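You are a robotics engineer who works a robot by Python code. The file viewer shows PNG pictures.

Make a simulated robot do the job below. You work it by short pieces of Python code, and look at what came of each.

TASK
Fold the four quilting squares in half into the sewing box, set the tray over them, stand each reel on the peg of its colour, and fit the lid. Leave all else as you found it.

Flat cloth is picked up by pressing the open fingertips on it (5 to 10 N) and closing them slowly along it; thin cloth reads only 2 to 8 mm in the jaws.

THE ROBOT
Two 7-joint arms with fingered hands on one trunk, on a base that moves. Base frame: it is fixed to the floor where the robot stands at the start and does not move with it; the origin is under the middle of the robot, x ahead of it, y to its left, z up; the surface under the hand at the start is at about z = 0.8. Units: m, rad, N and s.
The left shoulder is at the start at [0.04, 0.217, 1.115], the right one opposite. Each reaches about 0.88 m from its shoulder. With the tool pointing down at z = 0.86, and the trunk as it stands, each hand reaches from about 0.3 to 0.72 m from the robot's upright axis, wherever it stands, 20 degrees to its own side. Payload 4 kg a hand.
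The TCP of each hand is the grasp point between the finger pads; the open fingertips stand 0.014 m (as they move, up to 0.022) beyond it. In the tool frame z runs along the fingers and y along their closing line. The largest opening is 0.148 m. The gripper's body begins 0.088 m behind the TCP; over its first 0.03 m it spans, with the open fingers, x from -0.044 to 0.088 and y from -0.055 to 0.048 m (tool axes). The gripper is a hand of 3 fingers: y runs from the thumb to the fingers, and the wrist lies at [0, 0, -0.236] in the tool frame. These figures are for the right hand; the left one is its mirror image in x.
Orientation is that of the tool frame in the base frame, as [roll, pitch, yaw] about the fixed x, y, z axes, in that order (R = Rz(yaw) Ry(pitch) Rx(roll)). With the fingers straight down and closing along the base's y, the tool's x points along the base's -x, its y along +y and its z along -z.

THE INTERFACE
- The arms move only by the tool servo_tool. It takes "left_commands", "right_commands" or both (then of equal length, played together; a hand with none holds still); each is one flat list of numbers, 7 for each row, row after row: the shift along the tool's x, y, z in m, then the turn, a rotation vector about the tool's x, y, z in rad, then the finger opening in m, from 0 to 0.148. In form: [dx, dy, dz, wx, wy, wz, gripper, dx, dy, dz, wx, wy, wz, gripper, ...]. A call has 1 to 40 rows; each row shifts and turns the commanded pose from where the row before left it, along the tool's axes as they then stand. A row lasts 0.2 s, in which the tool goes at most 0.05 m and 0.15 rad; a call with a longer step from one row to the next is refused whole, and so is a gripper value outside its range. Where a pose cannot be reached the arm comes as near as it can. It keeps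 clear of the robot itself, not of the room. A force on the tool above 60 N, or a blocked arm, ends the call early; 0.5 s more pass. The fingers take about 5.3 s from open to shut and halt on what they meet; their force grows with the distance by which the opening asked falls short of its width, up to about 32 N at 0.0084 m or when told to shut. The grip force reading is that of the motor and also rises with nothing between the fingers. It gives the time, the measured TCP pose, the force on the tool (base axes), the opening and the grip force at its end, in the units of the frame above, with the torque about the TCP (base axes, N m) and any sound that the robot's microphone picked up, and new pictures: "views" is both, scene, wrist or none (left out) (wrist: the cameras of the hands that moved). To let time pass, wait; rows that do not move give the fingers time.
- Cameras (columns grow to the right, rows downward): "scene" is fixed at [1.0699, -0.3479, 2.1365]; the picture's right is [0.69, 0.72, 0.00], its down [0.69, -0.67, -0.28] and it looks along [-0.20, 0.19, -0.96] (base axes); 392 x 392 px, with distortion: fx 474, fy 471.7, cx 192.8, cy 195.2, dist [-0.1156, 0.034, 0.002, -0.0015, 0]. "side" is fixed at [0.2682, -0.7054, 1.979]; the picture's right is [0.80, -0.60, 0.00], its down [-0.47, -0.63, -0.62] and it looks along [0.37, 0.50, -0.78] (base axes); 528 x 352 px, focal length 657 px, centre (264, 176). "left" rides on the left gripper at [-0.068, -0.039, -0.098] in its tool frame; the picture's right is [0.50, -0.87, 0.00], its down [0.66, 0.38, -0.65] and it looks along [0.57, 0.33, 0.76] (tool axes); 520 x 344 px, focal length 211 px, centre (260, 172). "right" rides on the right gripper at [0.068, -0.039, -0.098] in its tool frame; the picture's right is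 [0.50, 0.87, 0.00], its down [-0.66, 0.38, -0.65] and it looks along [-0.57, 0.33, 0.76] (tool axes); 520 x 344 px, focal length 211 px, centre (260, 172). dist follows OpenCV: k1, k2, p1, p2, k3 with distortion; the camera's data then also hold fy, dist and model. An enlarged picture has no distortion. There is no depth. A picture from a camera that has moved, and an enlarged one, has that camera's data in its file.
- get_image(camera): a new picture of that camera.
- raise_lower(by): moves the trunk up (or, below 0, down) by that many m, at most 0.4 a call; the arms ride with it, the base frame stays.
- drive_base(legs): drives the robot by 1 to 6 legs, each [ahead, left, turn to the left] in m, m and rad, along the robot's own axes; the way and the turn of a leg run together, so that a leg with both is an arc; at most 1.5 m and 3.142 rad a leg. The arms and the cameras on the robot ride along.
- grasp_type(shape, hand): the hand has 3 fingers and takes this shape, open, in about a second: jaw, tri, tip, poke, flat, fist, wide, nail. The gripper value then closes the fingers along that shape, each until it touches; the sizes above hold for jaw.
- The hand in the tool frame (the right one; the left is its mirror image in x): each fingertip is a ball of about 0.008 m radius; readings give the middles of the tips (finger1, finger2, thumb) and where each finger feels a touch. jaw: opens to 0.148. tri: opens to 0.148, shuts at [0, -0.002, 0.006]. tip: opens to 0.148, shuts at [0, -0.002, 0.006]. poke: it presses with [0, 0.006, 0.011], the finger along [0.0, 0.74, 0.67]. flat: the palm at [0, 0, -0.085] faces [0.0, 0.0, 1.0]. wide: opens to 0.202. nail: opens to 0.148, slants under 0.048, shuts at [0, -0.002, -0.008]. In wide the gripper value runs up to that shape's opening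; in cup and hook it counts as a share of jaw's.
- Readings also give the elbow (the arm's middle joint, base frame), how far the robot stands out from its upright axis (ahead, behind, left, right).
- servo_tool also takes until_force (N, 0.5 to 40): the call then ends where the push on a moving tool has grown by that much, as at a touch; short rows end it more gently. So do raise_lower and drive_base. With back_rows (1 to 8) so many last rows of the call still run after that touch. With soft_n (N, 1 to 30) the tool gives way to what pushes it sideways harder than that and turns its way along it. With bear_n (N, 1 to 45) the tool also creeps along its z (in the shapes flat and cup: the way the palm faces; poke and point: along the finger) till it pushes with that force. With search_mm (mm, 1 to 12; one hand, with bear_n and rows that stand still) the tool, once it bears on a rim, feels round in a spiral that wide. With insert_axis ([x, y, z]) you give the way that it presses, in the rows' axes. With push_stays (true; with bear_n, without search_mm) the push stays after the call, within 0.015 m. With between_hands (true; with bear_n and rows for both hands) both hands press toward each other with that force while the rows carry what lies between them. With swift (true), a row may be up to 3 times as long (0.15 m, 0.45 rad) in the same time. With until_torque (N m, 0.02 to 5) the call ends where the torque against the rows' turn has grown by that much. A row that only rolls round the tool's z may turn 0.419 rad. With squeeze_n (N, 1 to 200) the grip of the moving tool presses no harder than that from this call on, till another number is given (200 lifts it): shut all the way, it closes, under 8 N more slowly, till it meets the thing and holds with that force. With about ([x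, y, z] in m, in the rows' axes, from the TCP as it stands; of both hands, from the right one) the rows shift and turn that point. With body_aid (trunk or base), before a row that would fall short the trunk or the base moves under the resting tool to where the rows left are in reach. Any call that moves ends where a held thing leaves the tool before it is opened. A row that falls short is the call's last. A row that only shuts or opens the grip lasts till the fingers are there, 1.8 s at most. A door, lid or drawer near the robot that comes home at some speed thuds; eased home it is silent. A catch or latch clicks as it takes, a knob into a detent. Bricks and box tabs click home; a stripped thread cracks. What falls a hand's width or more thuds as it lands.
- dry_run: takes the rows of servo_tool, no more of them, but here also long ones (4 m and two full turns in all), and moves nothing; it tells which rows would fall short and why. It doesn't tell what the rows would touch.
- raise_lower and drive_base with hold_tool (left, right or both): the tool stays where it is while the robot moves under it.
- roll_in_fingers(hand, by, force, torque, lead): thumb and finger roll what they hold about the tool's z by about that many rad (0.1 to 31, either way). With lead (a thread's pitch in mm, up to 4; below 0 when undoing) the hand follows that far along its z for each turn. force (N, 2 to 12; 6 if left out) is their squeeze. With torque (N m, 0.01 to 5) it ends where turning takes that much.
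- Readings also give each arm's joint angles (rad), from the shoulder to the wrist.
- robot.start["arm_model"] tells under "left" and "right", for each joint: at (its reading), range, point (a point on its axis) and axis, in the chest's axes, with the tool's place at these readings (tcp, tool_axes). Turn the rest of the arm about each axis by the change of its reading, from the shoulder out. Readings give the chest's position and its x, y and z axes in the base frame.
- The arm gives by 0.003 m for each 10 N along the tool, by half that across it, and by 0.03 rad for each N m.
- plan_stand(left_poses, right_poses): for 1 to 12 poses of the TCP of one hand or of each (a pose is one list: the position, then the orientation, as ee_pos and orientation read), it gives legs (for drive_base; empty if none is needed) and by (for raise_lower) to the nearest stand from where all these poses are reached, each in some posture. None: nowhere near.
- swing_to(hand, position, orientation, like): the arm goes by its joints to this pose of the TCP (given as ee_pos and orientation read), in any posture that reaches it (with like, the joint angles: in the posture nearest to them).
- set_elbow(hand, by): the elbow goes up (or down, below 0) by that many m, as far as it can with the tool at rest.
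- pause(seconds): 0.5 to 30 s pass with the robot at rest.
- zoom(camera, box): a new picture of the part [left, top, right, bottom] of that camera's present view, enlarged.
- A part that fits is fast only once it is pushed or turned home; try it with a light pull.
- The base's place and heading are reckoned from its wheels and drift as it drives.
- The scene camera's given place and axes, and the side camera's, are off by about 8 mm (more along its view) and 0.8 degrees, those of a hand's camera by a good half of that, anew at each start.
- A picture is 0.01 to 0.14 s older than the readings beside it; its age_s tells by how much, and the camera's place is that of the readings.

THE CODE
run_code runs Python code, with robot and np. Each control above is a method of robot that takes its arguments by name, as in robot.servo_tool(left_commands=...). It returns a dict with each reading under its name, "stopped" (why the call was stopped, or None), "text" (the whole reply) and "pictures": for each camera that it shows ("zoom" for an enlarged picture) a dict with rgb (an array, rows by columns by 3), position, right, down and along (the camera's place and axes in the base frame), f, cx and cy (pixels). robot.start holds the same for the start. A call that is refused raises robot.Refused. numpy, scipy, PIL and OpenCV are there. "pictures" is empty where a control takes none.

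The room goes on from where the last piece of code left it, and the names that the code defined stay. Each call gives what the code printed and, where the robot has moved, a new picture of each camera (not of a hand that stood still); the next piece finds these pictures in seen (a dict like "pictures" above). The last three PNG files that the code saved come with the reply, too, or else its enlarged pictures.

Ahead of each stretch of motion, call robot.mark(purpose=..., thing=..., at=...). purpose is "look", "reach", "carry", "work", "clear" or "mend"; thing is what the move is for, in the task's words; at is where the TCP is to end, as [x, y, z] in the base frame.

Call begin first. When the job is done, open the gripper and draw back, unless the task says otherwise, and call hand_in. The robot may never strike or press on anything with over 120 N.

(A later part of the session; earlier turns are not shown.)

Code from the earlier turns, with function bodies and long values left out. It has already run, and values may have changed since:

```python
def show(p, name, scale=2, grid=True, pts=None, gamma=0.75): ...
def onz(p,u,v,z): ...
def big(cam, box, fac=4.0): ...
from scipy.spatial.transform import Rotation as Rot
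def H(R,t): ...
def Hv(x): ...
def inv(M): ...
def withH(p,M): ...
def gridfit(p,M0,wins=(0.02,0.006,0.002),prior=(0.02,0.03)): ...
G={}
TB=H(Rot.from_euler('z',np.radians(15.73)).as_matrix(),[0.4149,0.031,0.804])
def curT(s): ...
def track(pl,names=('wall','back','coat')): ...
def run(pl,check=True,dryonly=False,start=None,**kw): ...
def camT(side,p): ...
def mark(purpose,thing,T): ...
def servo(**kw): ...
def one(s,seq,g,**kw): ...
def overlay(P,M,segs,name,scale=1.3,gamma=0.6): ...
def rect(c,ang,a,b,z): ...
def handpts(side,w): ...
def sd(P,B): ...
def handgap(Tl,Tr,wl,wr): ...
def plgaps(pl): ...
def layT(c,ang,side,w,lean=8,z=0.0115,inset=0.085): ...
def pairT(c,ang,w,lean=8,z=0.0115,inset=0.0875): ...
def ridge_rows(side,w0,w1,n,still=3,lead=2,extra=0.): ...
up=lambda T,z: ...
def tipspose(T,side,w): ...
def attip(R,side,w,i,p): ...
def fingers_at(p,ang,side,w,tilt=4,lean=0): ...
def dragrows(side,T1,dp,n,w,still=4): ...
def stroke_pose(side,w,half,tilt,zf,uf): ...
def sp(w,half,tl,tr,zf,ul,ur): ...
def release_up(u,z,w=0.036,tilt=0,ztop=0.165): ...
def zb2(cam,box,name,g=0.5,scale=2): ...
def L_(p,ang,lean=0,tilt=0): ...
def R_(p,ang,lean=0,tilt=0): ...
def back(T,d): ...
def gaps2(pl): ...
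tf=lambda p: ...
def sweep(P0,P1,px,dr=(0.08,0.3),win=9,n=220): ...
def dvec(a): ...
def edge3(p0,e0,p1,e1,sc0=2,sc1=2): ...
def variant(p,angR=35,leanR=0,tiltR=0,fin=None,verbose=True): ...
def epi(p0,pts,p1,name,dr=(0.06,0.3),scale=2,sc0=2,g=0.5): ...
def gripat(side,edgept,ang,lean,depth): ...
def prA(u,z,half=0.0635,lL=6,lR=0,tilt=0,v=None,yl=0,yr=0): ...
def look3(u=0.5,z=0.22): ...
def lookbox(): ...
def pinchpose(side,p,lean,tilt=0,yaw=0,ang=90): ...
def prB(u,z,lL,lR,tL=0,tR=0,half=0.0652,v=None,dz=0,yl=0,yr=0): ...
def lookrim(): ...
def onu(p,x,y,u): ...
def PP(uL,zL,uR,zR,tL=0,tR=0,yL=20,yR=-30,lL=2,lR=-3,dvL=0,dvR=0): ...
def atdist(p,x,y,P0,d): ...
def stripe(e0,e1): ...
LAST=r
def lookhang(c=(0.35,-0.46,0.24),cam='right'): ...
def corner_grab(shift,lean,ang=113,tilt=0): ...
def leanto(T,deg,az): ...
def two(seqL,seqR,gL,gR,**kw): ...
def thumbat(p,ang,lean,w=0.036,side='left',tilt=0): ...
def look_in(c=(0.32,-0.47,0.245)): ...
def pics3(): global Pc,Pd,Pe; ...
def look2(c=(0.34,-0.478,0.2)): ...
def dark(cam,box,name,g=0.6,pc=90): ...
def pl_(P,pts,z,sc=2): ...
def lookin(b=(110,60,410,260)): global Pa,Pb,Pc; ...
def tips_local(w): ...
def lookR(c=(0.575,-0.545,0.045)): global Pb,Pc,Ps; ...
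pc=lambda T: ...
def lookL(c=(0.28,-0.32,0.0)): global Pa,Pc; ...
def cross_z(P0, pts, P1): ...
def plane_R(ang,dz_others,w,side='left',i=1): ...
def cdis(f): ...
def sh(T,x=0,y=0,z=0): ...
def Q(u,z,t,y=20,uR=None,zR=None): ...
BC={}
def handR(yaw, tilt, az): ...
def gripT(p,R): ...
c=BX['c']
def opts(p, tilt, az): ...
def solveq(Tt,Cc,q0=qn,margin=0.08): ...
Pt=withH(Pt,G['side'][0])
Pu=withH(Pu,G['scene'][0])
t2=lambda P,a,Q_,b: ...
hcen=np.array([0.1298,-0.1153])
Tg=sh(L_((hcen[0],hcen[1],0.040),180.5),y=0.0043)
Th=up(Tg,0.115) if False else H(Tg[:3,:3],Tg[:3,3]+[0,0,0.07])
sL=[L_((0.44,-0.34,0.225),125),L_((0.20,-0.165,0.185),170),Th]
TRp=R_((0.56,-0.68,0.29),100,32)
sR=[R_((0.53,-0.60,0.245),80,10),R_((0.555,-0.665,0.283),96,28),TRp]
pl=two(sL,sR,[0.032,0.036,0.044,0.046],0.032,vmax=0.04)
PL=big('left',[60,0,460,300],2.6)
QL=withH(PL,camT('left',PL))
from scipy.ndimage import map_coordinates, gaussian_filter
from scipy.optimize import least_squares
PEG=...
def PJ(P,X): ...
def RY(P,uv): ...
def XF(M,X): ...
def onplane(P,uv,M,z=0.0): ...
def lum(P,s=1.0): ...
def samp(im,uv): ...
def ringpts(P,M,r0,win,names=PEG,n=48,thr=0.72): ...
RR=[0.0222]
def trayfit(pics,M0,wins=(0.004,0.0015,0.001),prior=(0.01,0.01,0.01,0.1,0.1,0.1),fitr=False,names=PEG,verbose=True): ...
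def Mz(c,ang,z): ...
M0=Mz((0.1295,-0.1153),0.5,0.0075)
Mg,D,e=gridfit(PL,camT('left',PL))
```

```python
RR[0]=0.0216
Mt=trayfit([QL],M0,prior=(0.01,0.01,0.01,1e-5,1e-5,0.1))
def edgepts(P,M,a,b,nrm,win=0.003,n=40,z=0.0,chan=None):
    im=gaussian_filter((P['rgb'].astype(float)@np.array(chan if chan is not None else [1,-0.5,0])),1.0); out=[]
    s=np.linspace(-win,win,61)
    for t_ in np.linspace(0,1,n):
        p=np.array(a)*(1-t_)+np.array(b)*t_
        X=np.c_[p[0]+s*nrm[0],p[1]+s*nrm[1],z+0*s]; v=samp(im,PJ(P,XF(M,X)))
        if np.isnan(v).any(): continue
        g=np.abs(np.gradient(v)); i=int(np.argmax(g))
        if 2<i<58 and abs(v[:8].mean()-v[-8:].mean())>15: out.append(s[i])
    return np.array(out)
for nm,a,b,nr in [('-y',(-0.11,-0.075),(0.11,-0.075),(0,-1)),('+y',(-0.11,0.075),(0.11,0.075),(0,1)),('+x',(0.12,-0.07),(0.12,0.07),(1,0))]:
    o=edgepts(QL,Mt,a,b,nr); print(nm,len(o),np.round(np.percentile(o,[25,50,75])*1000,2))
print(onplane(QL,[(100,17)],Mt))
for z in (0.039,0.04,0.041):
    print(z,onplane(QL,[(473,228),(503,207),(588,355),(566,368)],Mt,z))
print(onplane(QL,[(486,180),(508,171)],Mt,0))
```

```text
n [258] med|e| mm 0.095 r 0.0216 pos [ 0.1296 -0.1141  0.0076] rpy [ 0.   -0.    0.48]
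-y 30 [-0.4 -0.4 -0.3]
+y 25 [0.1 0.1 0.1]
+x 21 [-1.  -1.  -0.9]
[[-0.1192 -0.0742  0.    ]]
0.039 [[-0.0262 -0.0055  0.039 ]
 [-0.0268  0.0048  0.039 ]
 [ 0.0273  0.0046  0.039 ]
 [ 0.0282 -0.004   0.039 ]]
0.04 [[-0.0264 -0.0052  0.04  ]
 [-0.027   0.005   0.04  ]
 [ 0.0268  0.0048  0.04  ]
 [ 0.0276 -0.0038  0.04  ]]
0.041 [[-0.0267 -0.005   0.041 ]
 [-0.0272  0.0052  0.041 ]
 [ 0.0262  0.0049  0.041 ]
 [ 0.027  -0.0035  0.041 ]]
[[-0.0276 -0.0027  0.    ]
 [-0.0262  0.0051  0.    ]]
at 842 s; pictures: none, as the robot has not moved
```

```python
Tg=sh(L_((0.1296,-0.1141,0.040),180.5),y=0.0043)
pl=one('left',[Tg],0.045,vmax=0.02)
run(pl)
r=servo(left_commands=[0,0,0,0,0,0,0.0]*2,squeeze_n=20)
print(r['left_fingertips']); print(r['text'][:900])
PL=big('left',[60,0,460,300],2.6); QL=withH(PL,camT('left',PL)); show(PL,'a',1,gamma=0.6)
Mt1=trayfit([QL],Mt)
print(np.round(inv(curT('left'))@Mt1,4))
```

```text
6 rows
t 843.8 stopped: None | robot [0.8848, -0.801, 1.099]
  left pos [ 0.5864 -0.0547  0.8405] F [-0.1, 0.3, 0.7] T [-0.04, -0.01, 0.03] w 0.0448 gf 0.1 q [1.557, 1.002, -1.716, 0.763, -1.991, 1.747, -0.024] elb [0.55, -0.335, 1.108]
  >> left joints allow a turn about the tool's z of: [2.967, -3.142]
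  >> stops so far: 1
t 846.0 stopped: None | robot [0.8848, -0.801, 1.099]
  left pos [ 0.5861 -0.0539  0.8391] F [0.3, 0.5, 1.1] T [0.02, 0.06, 0.03] w 0.0138 gf 20.0 q [1.553, 1.0, -1.714, 0.759, -1.99, 1.744, -0.026] elb [0.55, -0.335, 1.107]
  >> left_touch: [-, [0.0009, 0.0025, 0.005], [-0.0003, -0.0131, 0.005]]
  >> left joints allow a turn about the tool's z of: [2.967, -3.142]
  >> stops so far: 1
[[-0.006, 0.0052, 0.0033], [0.0035, 0.0055, 0.0042], [0.0004, -0.0167, 0.0051]]
time: 846.0
left_ee_pos: [0.5861, -0.0539, 0.8391]
left_orientation: [3.14, -0.009, 0.286]
left_wrist_force: [0.3, 0.5, 1.1]
left_mean force: [0.35, 0.27, 1.18]
left_wrist_torque: [0.02, 0.06, 0.03]
left_grip_width: 0.0138
left_gripper_force: 20.0
left_shape: jaw
left_fingertips: [[-0.006, 0.0052, 0.0033], [0.0035, 0.0055, 0.0042], [0.0004, -0.0167, 0.0051]]
left_touch: [-, [0.0009, 0.0025, 0.005], [-0.0003, -0.0131, 0.005]]
left_joint angles: [1.553, 1.0, -1.714, 0.759, -1.99, 1.744, -0.026]
left_elbow: [0.55, -0.335, 1.107]
right_ee_pos: [1.1521, -0.4767, 1.0906]
right_orientation: [-3.136, 0.559, -1.115]
right_wrist_force: [-0.2, 0.8, 0.0]
right_mean force: [-0.34, 0.87, -0.09]
right_wrist_torque: [-0.16, 0.0, 0.06]
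right_grip_width: 0.0334
right_gripper_force: 0.0
right_shape: jaw
right_fingertips: [[0.0208, 0.0122, 0.0069], [-0.0198, 0.012, 0.0051], [0.0003, -0.0247, 0.0063]]
right_
n [176] med|e| mm 0.09 r 0.0216 pos [ 0.1287 -0.1123  0.0075] rpy [0.04 0.13 0.46]
[[ 0.9999  0.0012  0.0104 -0.0015]
 [ 0.0011 -1.      0.0031 -0.0061]
 [ 0.0104 -0.0031 -0.9999  0.0311]
 [ 0.      0.      0.      1.    ]]
at 846 s; pictures: scene, left, side, a.png
```

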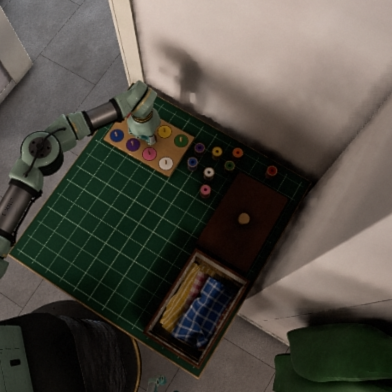

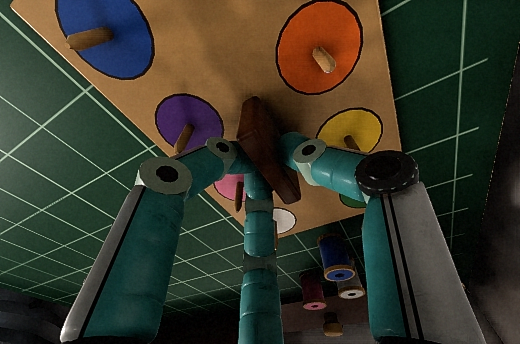

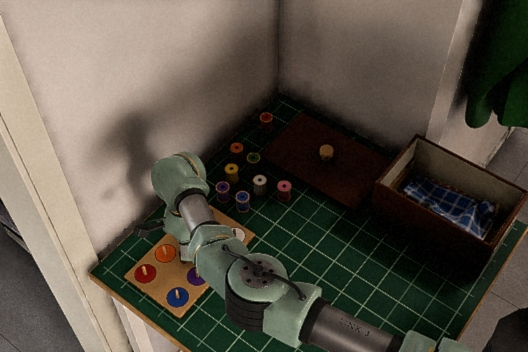

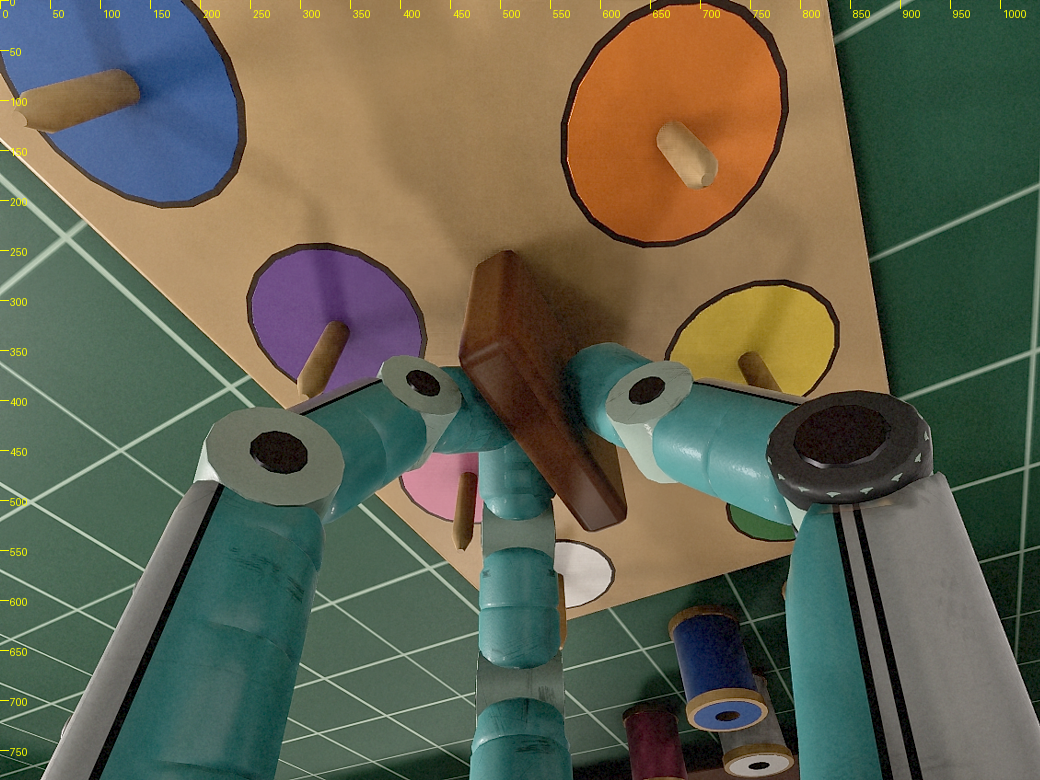

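```python
T0=curT('left')
T1=H(T0[:3,:3],T0[:3,3]+[0,0,0.03]); T2=H(T0[:3,:3],T0[:3,3]+[0.005,-0.04,0.10])
Tbox=L_((c[0]-0.006,c[1],0.09),90)
mark('carry','tray',Tbox)
pl=one('left',[T1,T2],0,vmax=0.016)
run(pl)
print(LAST['left_fingertips'],LAST['left_wrist_force'])
PL=big('left',[60,0,460,300],2.6); QL=withH(PL,camT('left',PL)); show(PL,'a',1,gamma=0.6)
Grel=inv(T0)@Mt1
Mt2=trayfit([QL],curT('left')@Grel,wins=(0.006,0.003,0.0015,0.001))
Grel2=inv(curT('left'))@Mt2; print(np.round(Grel2,4))
```

```text
9 rows
t 848.3 stopped: None | robot [0.8848, -0.801, 1.099]
  left pos [ 0.603  -0.0916  0.9399] F [-0.3, 0.7, -1.8] T [-0.14, -0.03, -0.01] w 0.0137 gf 20.6 q [1.833, 1.121, -1.787, 1.094, -2.135, 1.998, 0.063] elb [0.51, -0.36, 1.157]
  >> left_touch: [-, [0.0019, 0.0013, 0.0052], [-0.0005, -0.0129, 0.0051]]
  >> left joints allow a turn about the tool's z of: [3.142, -3.142]
  >> stops so far: 1
[[-0.0062, 0.0048, 0.0026], [0.0035, 0.0055, 0.0042], [0.0004, -0.0167, 0.0051]] [-0.3, 0.7, -1.8]
n [178] med|e| mm 0.098 r 0.0216 pos [ 0.1347 -0.1536  0.1085] rpy [-1.23  0.45  0.09]
[[ 0.9998  0.0073  0.0161 -0.0015]
 [ 0.0077 -0.9998 -0.0191 -0.0056]
 [ 0.016   0.0192 -0.9997  0.031 ]
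 [ 0.      0.      0.      1.    ]]
at 848 s; pictures: scene, left, side, a.png
```

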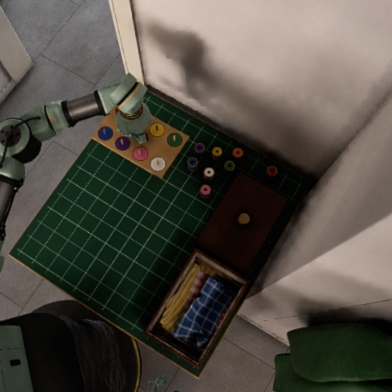

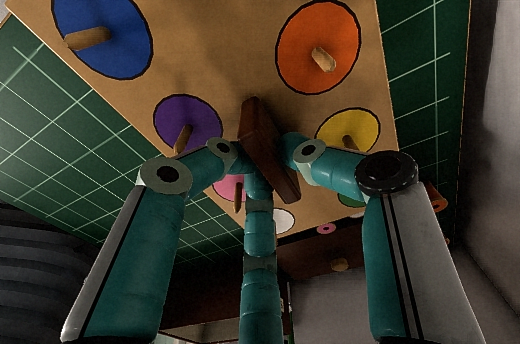

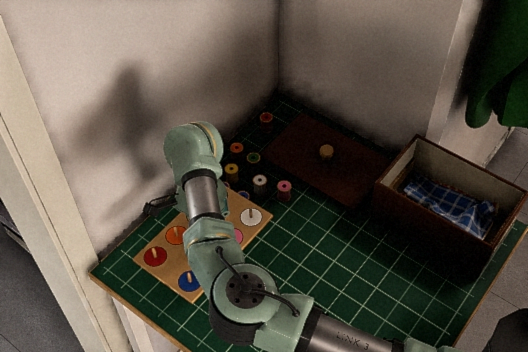

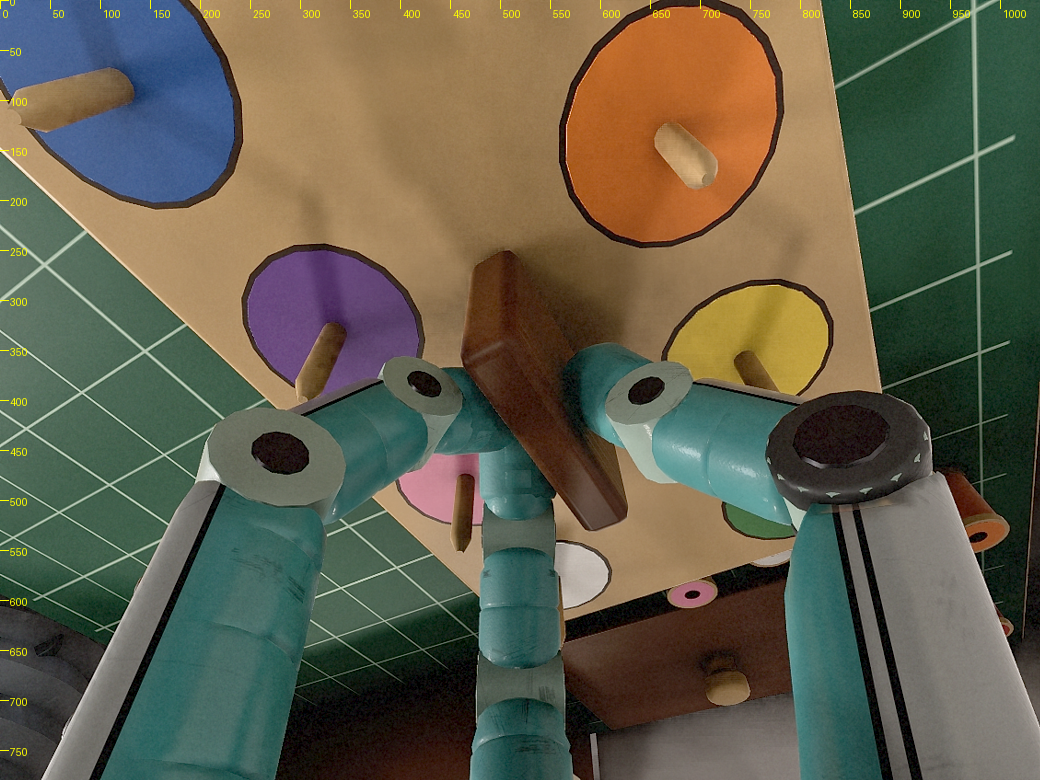

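```python
def handfor(M,Gr=None): return M@inv(Grel2 if Gr is None else Gr)
seq=[handfor(Mz((0.20,-0.25),-22,0.155)),handfor(Mz((0.40,-0.42),-80,0.17)),handfor(Mz((c[0]-0.01,c[1]),-90,0.16)),handfor(Mz(c,-90,0.138))]
pl=one('left',seq,0,vmax=0.03,wmax=0.10)
t=run(pl,dryonly=True); print(track(pl))
# tray corner clearance along the path
cor=np.array([[x,y,z] for x in (-0.12,0,0.12) for y in (-0.075,0,0.075) for z in (-0.008,)])
for Tb in pl['left'][0][::2]:
    X=XF(inv(TB)@Tb@Grel2,cor); print(np.round([X[:,0].max(),X[:,1].max(),X[:,1].min(),X[:,2].min()],3),end=' ')
print(handgap(seq[-1],curT('right'),0.014,0.033), handgap(handfor(Mz(c,-90,0.058)),curT('right'),0.035,0.033))
```

```text
DRY 21 rows: every row is in reach
{'left': (array([ 1.8 ,  0.36, -1.65,  1.5 , -1.96,  1.9 , -0.29]), array([ 0.24 , -0.419,  0.393]), {'wall': 0.144, 'back': 0.072, 'coat': 0.173})}
[ 0.262 -0.083 -0.24   0.102] [ 0.298 -0.104 -0.295  0.122] [ 0.339 -0.131 -0.358  0.141] [ 0.379 -0.153 -0.409  0.149] [ 0.415 -0.177 -0.452  0.153] [ 0.446 -0.206 -0.489  0.156] [ 0.472 -0.242 -0.521  0.159] [ 0.5   -0.284 -0.55   0.16 ] [ 0.54  -0.321 -0.574  0.157] [ 0.583 -0.353 -0.595  0.151] [ 0.599 -0.358 -0.598  0.13 ] 0.1303 0.1474
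at 848 s; pictures: scene, side
```

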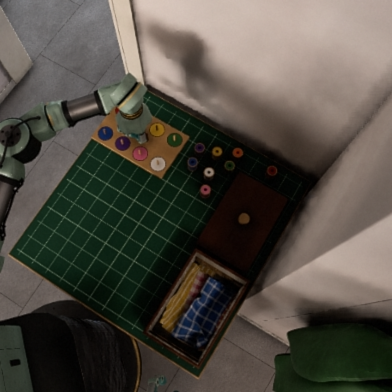

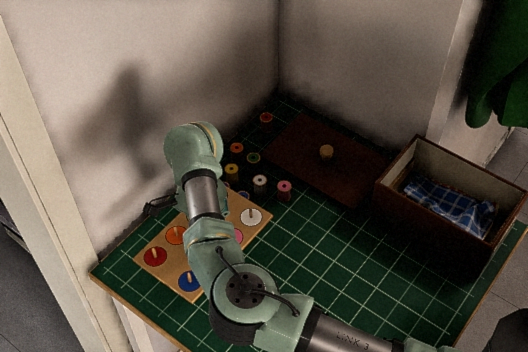

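```python
run(pl); robot.pause(seconds=0.5) if False else None
print(LAST['left_fingertips'])
PL=big('left',[0,0,520,344],2.2); QL=withH(PL,camT('left',PL)); show(PL,'a',1,gamma=0.6)
Mt3=trayfit([QL],curT('left')@Grel2,wins=(0.006,0.003,0.0015,0.001))
Grel3=inv(curT('left'))@Mt3; print(np.round(Grel3,4))
PR=big('right',[150,0,360,160],5.0); QR=withH(PR,camT('right',PR)); show(PR,'b',1,gamma=0.6)
PS=big('side',[365,125,528,275],5.5); QS=withH(PS,G['side'][0]); show(PS,'c',1,gamma=0.6)
```

```text
21 rows
t 853.7 stopped: None | robot [0.8848, -0.801, 1.099]
  left pos [ 1.0585 -0.2933  0.9673] F [-0.1, -0.3, -0.8] T [0.04, 0.02, 0.02] w 0.0138 gf 19.8 q [1.801, 0.368, -1.646, 1.515, -1.967, 1.913, -0.284] elb [0.773, -0.313, 1.194]
  >> left_touch: [-, -, [-0.0002, -0.0132, 0.0046]]
  >> left joints allow a turn about the tool's z of: [2.618, -3.665]
  >> stops so far: 1
[[-0.0066, 0.0055, 0.003], [0.0035, 0.0055, 0.0042], [0.0004, -0.0167, 0.0051]]
n [178] med|e| mm 0.102 r 0.0216 pos [ 0.5258 -0.4767  0.1358] rpy [ -0.66  -0.21 -90.19]
[[ 0.9998  0.0142  0.0132 -0.0013]
 [ 0.0145 -0.9996 -0.0244 -0.0063]
 [ 0.0129  0.0246 -0.9996  0.0311]
 [ 0.      0.      0.      1.    ]]
at 854 s; pictures: scene, left, side, a.png, b.png, c.png
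```

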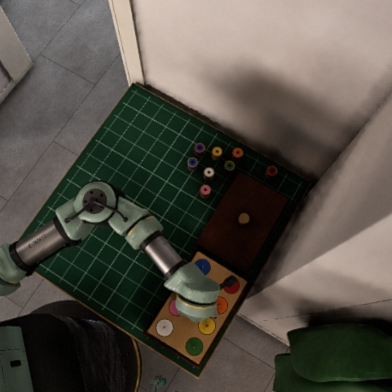

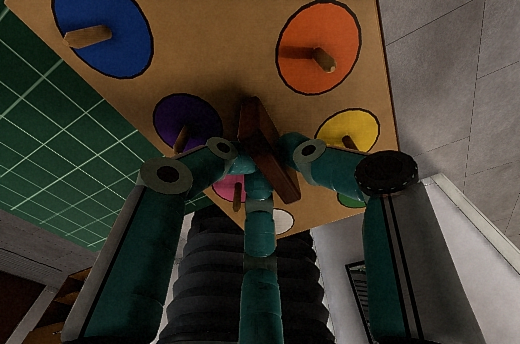

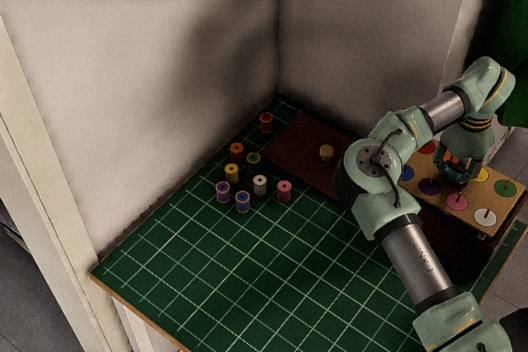

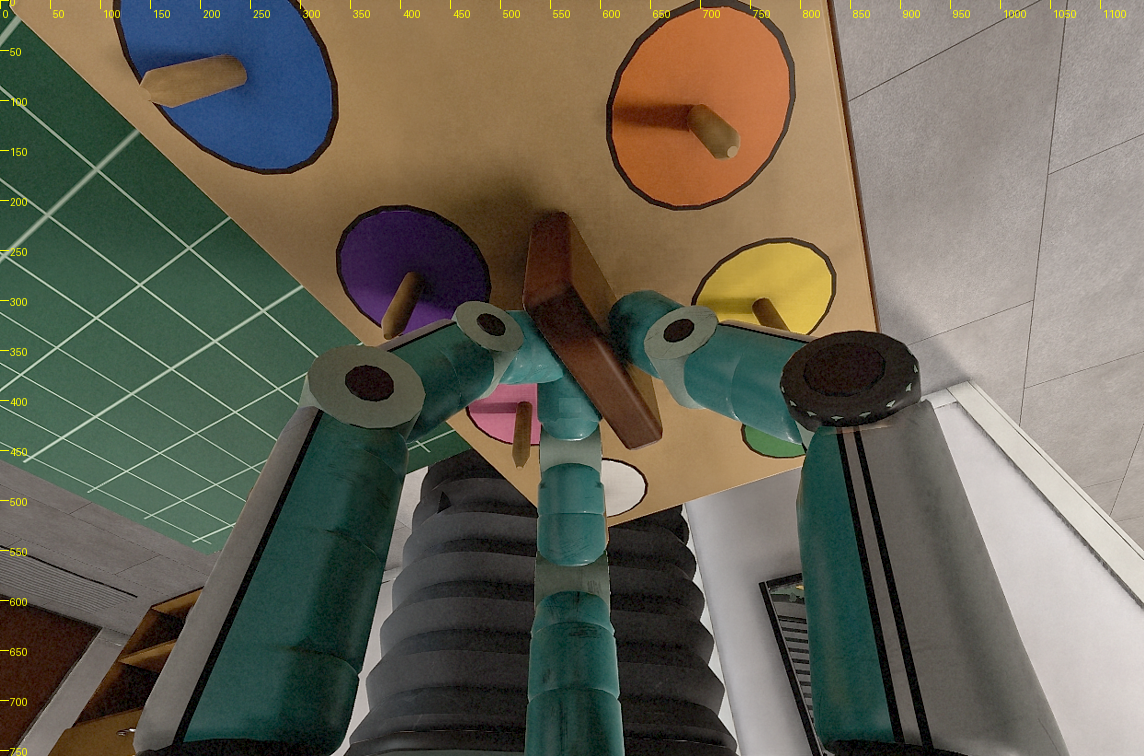

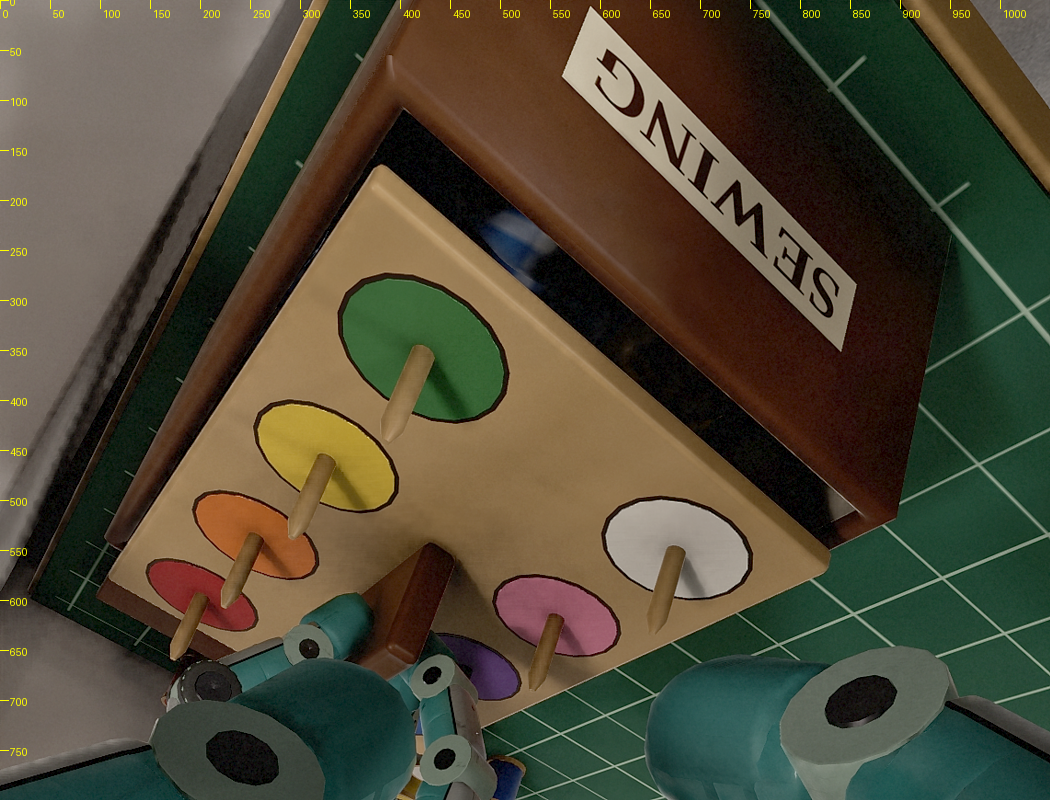

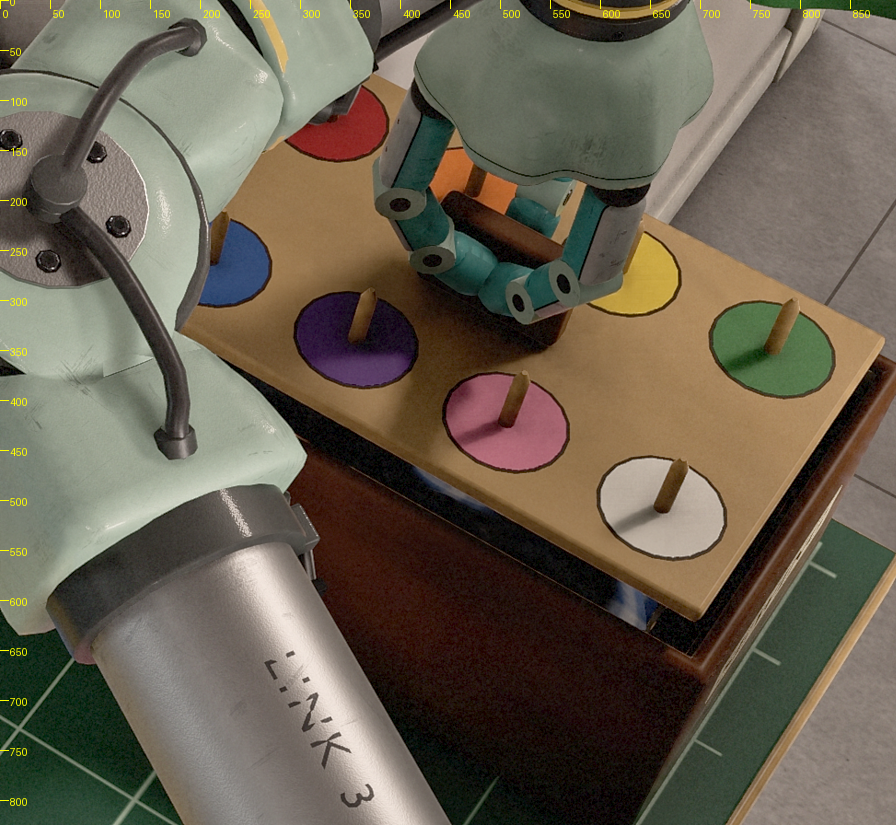

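```python
print('left ',Mt3[:3,3])
MtR=trayfit([QR],Mt3,wins=(0.004,0.002,0.001))
MtS=trayfit([QS],Mt3,wins=(0.004,0.002,0.001),prior=(0.01,0.01,0.001,0.01,0.01,0.1))
PSc=big('scene',[140,245,255,372],6.0); QSc=withH(PSc,G['scene'][0]); show(PSc,'a',1,gamma=0.6)
MtC=trayfit([QSc],Mt3,wins=(0.004,0.002,0.001),prior=(0.01,0.01,0.0005,0.005,0.005,0.1))
print('box corners in right cam',onz(QR,403,108,0.1138),onz(QR,857,510,0.1138),BC['+u-v'],BC['-u-v'])
print('side',onz(QS,692,655,0.1138))
segs=rect(c,0,0.0765,0.1214,0.1138)
overlay(PR,camT('right',PR),segs,'b',scale=1.0); overlay(PSc,G['scene'][0],segs+rect(c,0,0.0842,0.1287,0.115),'c',scale=1.3)
```

```text
left  [ 0.5258 -0.4767  0.1358]
n [276] med|e| mm 0.121 r 0.0216 pos [ 0.5264 -0.4767  0.1365] rpy [ -0.6   -0.09 -90.25]
n [260] med|e| mm 0.146 r 0.0216 pos [ 0.5254 -0.4769  0.137 ] rpy [ -0.75  -0.32 -90.35]
n [242] med|e| mm 0.108 r 0.0216 pos [ 0.5265 -0.4764  0.1357] rpy [ -0.47  -0.82 -90.18]
box corners in right cam [ 0.6016 -0.5987  0.1138] [ 0.4475 -0.5992  0.1138] [ 0.6012 -0.5996  0.1138] [ 0.4479 -0.5996  0.1132]
side [ 0.4498 -0.5999  0.1138]
at 854 s; pictures: a.png, b.png, c.png
```

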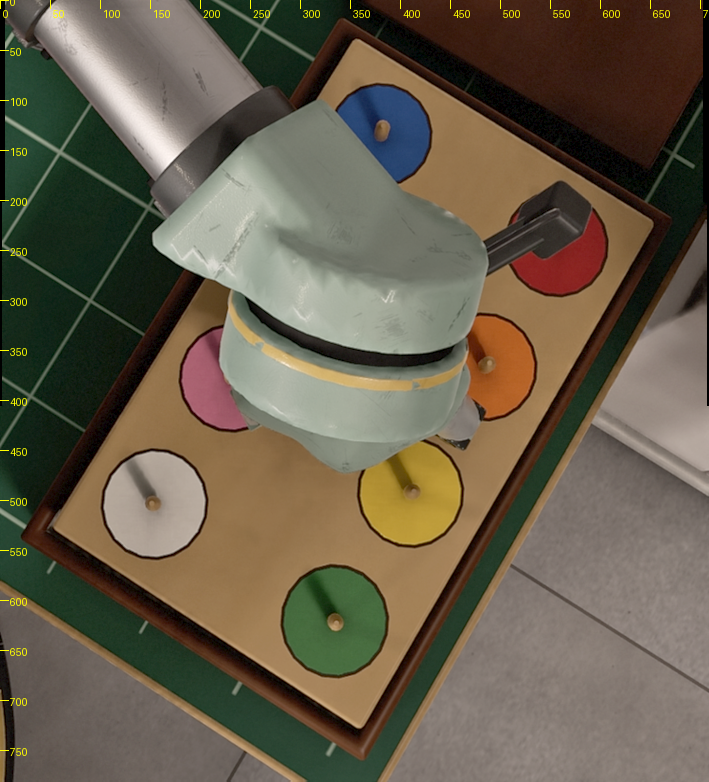

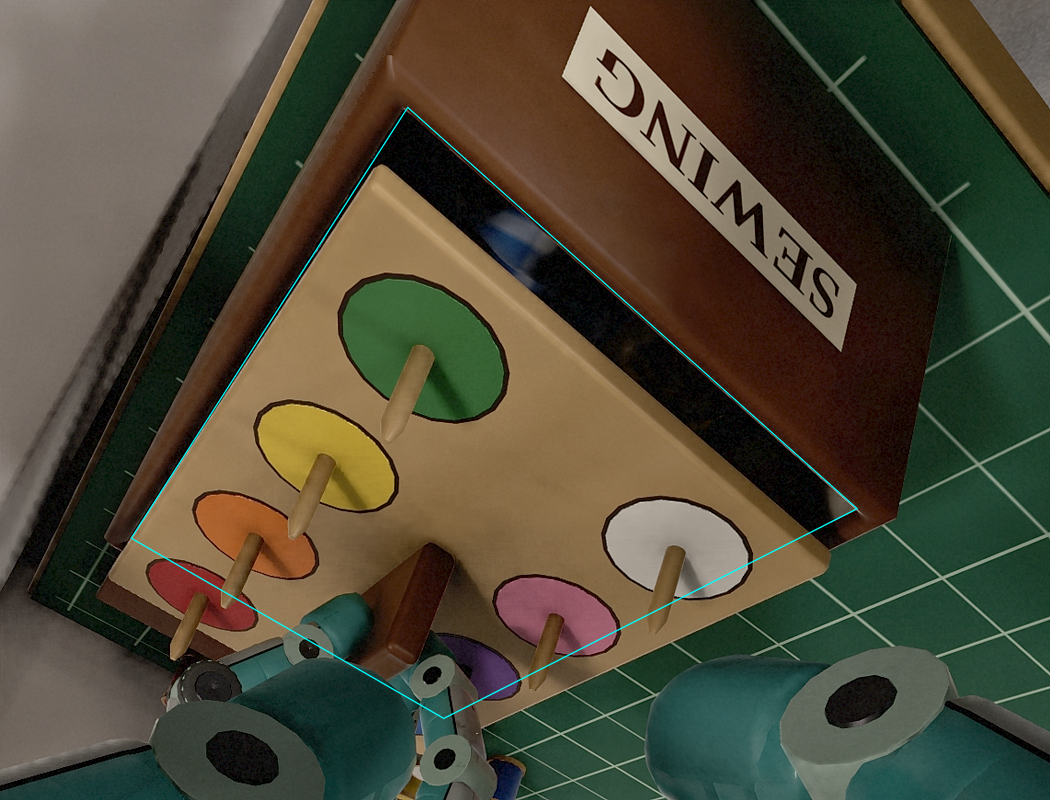

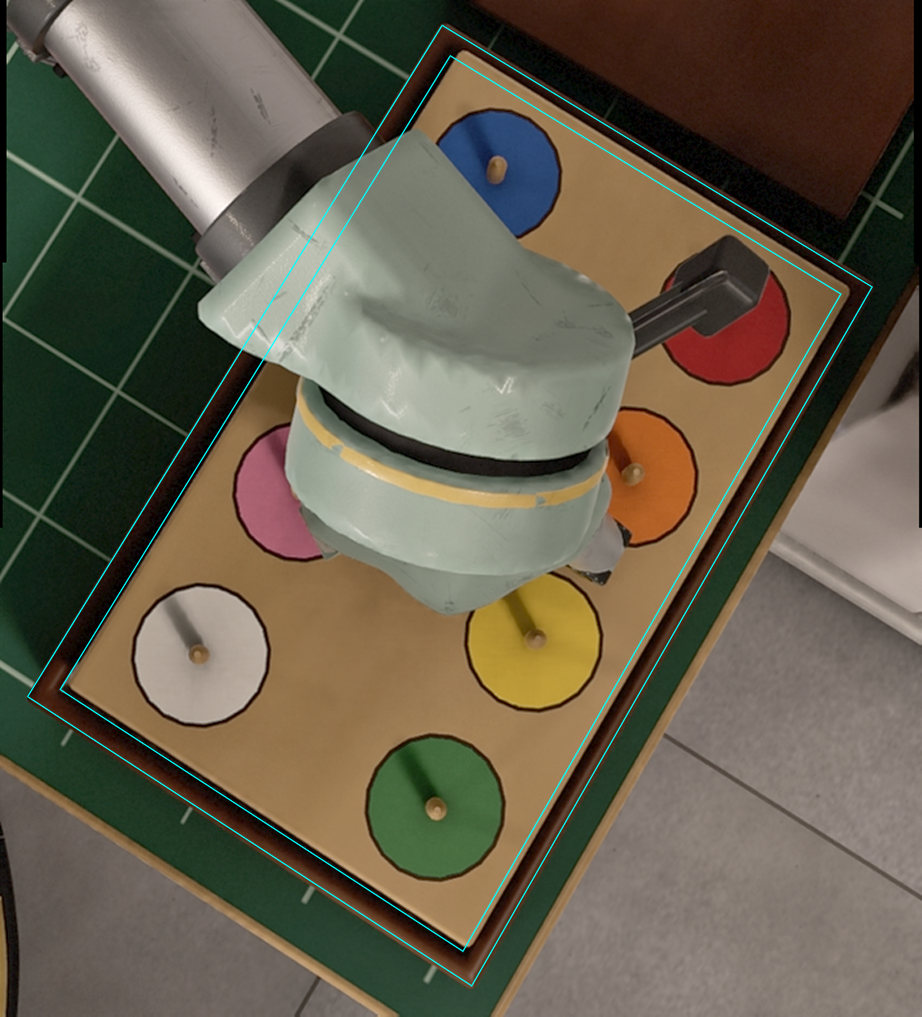

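```python
Tt=handfor(Mz((0.5243,-0.4781),-89.97,0.1295),Grel3)
print(Tt[:3,3]-curT('left')[:3,3])
pl=one('left',[Tt],0,vmax=0.006)
run(pl)
def traynow(Gr,show_=True):
    global PL,QL,PR,QR,QSc,PSc
    PL=big('left',[20,0,460,260],2.2); QL=withH(PL,camT('left',PL))
    ML=trayfit([QL],curT('left')@Gr,wins=(0.004,0.002,0.001))
    PR=big('right',[150,0,360,160],5.0); QR=withH(PR,camT('right',PR))
    MR=trayfit([QR],ML,wins=(0.004,0.002,0.001))
    PSc=big('scene',[140,245,255,372],6.0); QSc=withH(PSc,G['scene'][0])
    MC=trayfit([QSc],ML,wins=(0.004,0.002,0.001),prior=(0.01,0.01,0.0005,0.005,0.005,0.1))
    if show_: show(PL,'a',1,gamma=0.6); show(PR,'b',1,gamma=0.6); show(PSc,'c',1.3,gamma=0.6,grid=False)
    return ML
Mt4=traynow(Grel3); print(curT('left')[:3,3]-Tt[:3,3])
```

```text
[-0.0018 -0.0015 -0.0064]
3 rows
t 854.6 stopped: None | robot [0.8848, -0.801, 1.099]
  left pos [ 1.0565 -0.2947  0.9611] F [0.7, 0.7, -1.5] T [-0.13, 0.16, 0.0] w 0.0138 gf 20.1 q [1.791, 0.38, -1.642, 1.546, -1.981, 1.895, -0.258] elb [0.769, -0.311, 1.189]
  >> left_touch: [-, -, [0.0002, -0.0127, 0.0056]]
  >> left joints allow a turn about the tool's z of: [2.793, -3.665]
  >> stops so far: 1
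n [176] med|e| mm 0.101 r 0.0216 pos [ 0.5239 -0.4774  0.1297] rpy [ -0.12   0.19 -90.19]
n [275] med|e| mm 0.115 r 0.0216 pos [ 0.5243 -0.4772  0.1303] rpy [ -0.05   0.28 -90.27]
n [248] med|e| mm 0.105 r 0.0216 pos [ 0.5244 -0.4769  0.1295] rpy [  0.07  -0.43 -90.19]
[-0.0005  0.0007  0.0002]
at 855 s; pictures: scene, left, side, a.png, b.png, c.png
```

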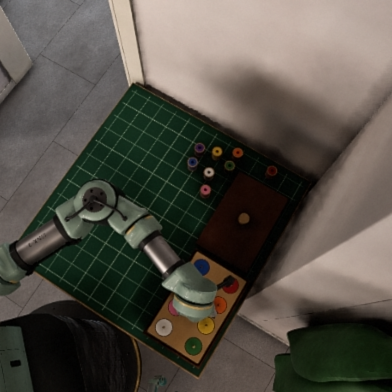

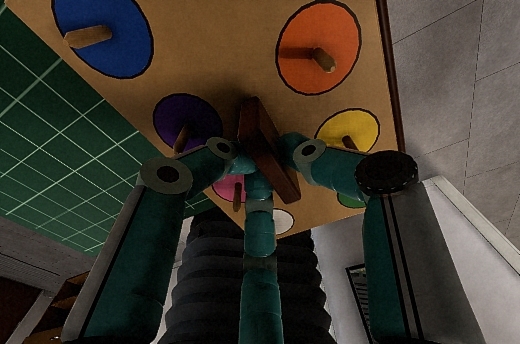

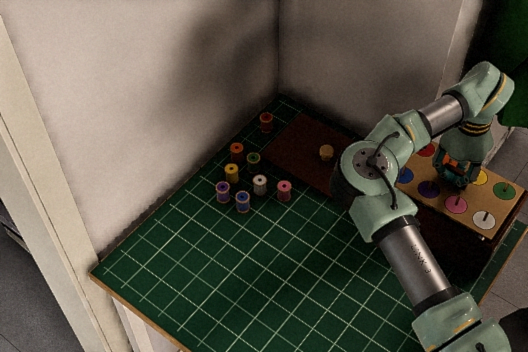

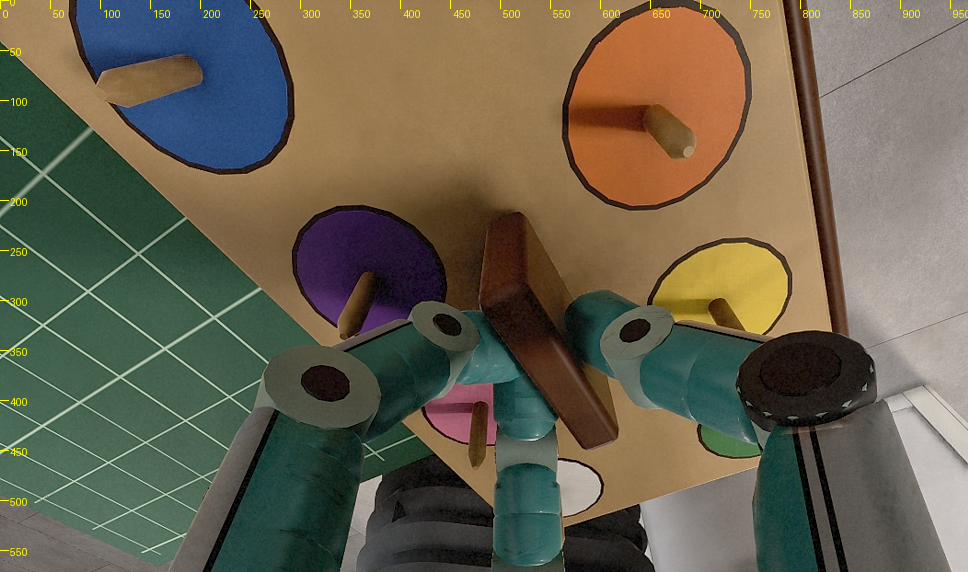

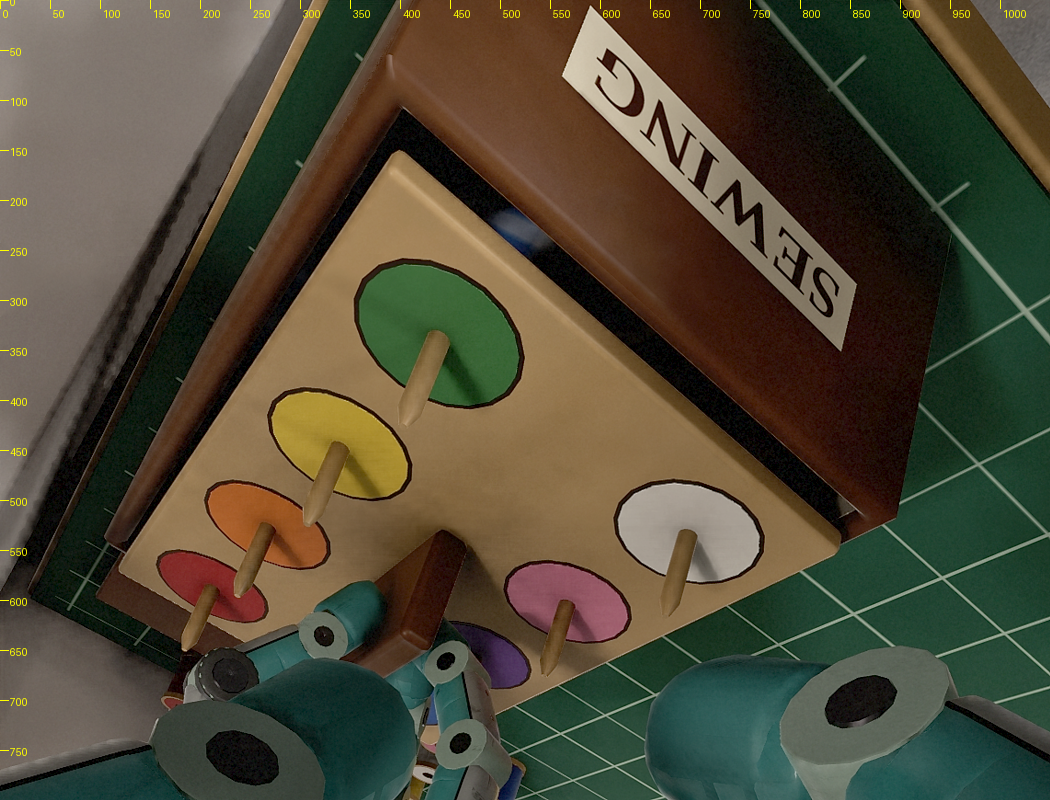

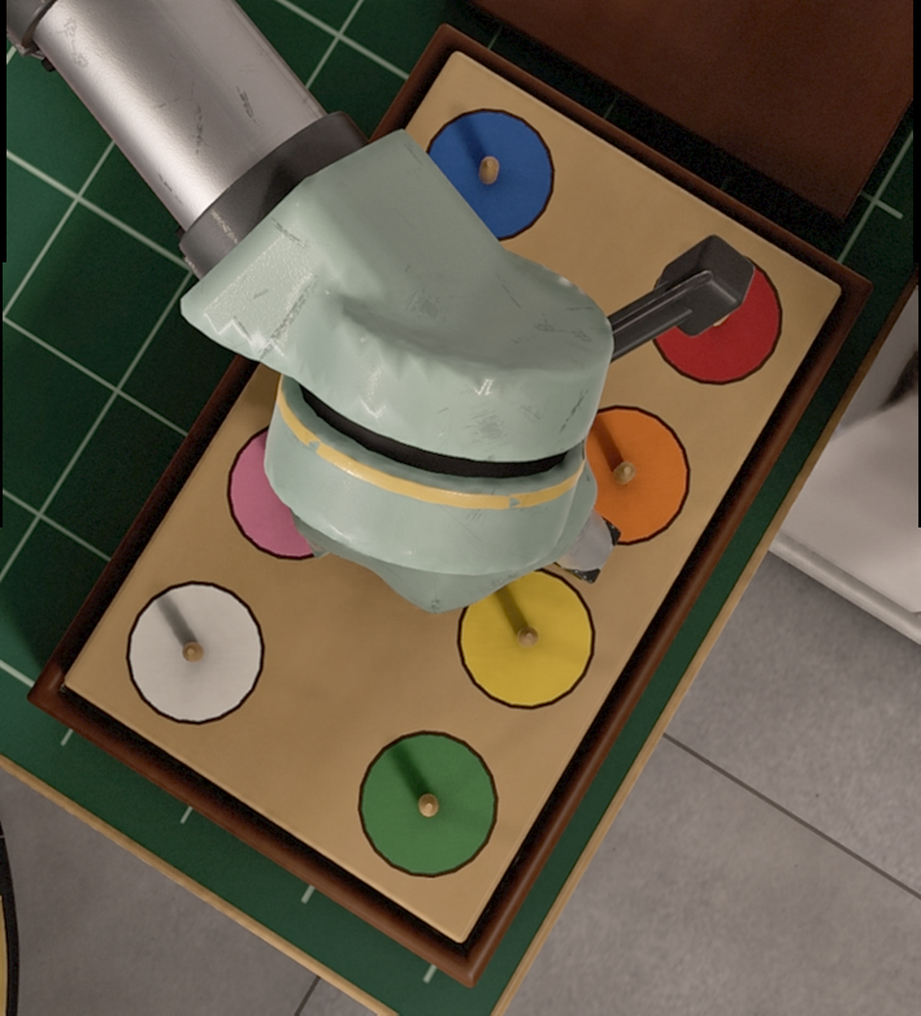

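```python
Grel4=inv(curT('left'))@Mt4
sq=[handfor(Mz((0.5242,-0.4783),-89.95,0.127),Grel4),handfor(Mz((0.5242,-0.4783),-89.95,0.109),Grel4)]
pl=one('left',sq,0,vmax=0.004)
run(pl,until_force=4)
Mt5=traynow(Grel4)
```

```text
8 rows
t 856.6 stopped: None | robot [0.8848, -0.801, 1.099]
  left pos [ 1.0574 -0.2954  0.9404] F [0.2, 0.7, -0.8] T [-0.13, 0.06, 0.02] w 0.0138 gf 19.9 q [1.749, 0.386, -1.642, 1.56, -1.997, 1.861, -0.225] elb [0.768, -0.309, 1.175]
  >> left_touch: [-, -, [0.0001, -0.0126, 0.0054]]
  >> left joints allow a turn about the tool's z of: [2.793, -3.665]
  >> stops so far: 1
n [179] med|e| mm 0.107 r 0.0216 pos [ 0.5245 -0.4784  0.1088] rpy [  0.01  -0.23 -89.71]
n [288] med|e| mm 0.126 r 0.0216 pos [ 0.5251 -0.4784  0.1096] rpy [  0.13  -0.2  -89.79]
n [246] med|e| mm 0.11 r 0.0216 pos [ 0.5251 -0.478   0.1088] rpy [  0.2   -0.96 -89.72]
at 857 s; pictures: scene, left, side, a.png, b.png, c.png
```

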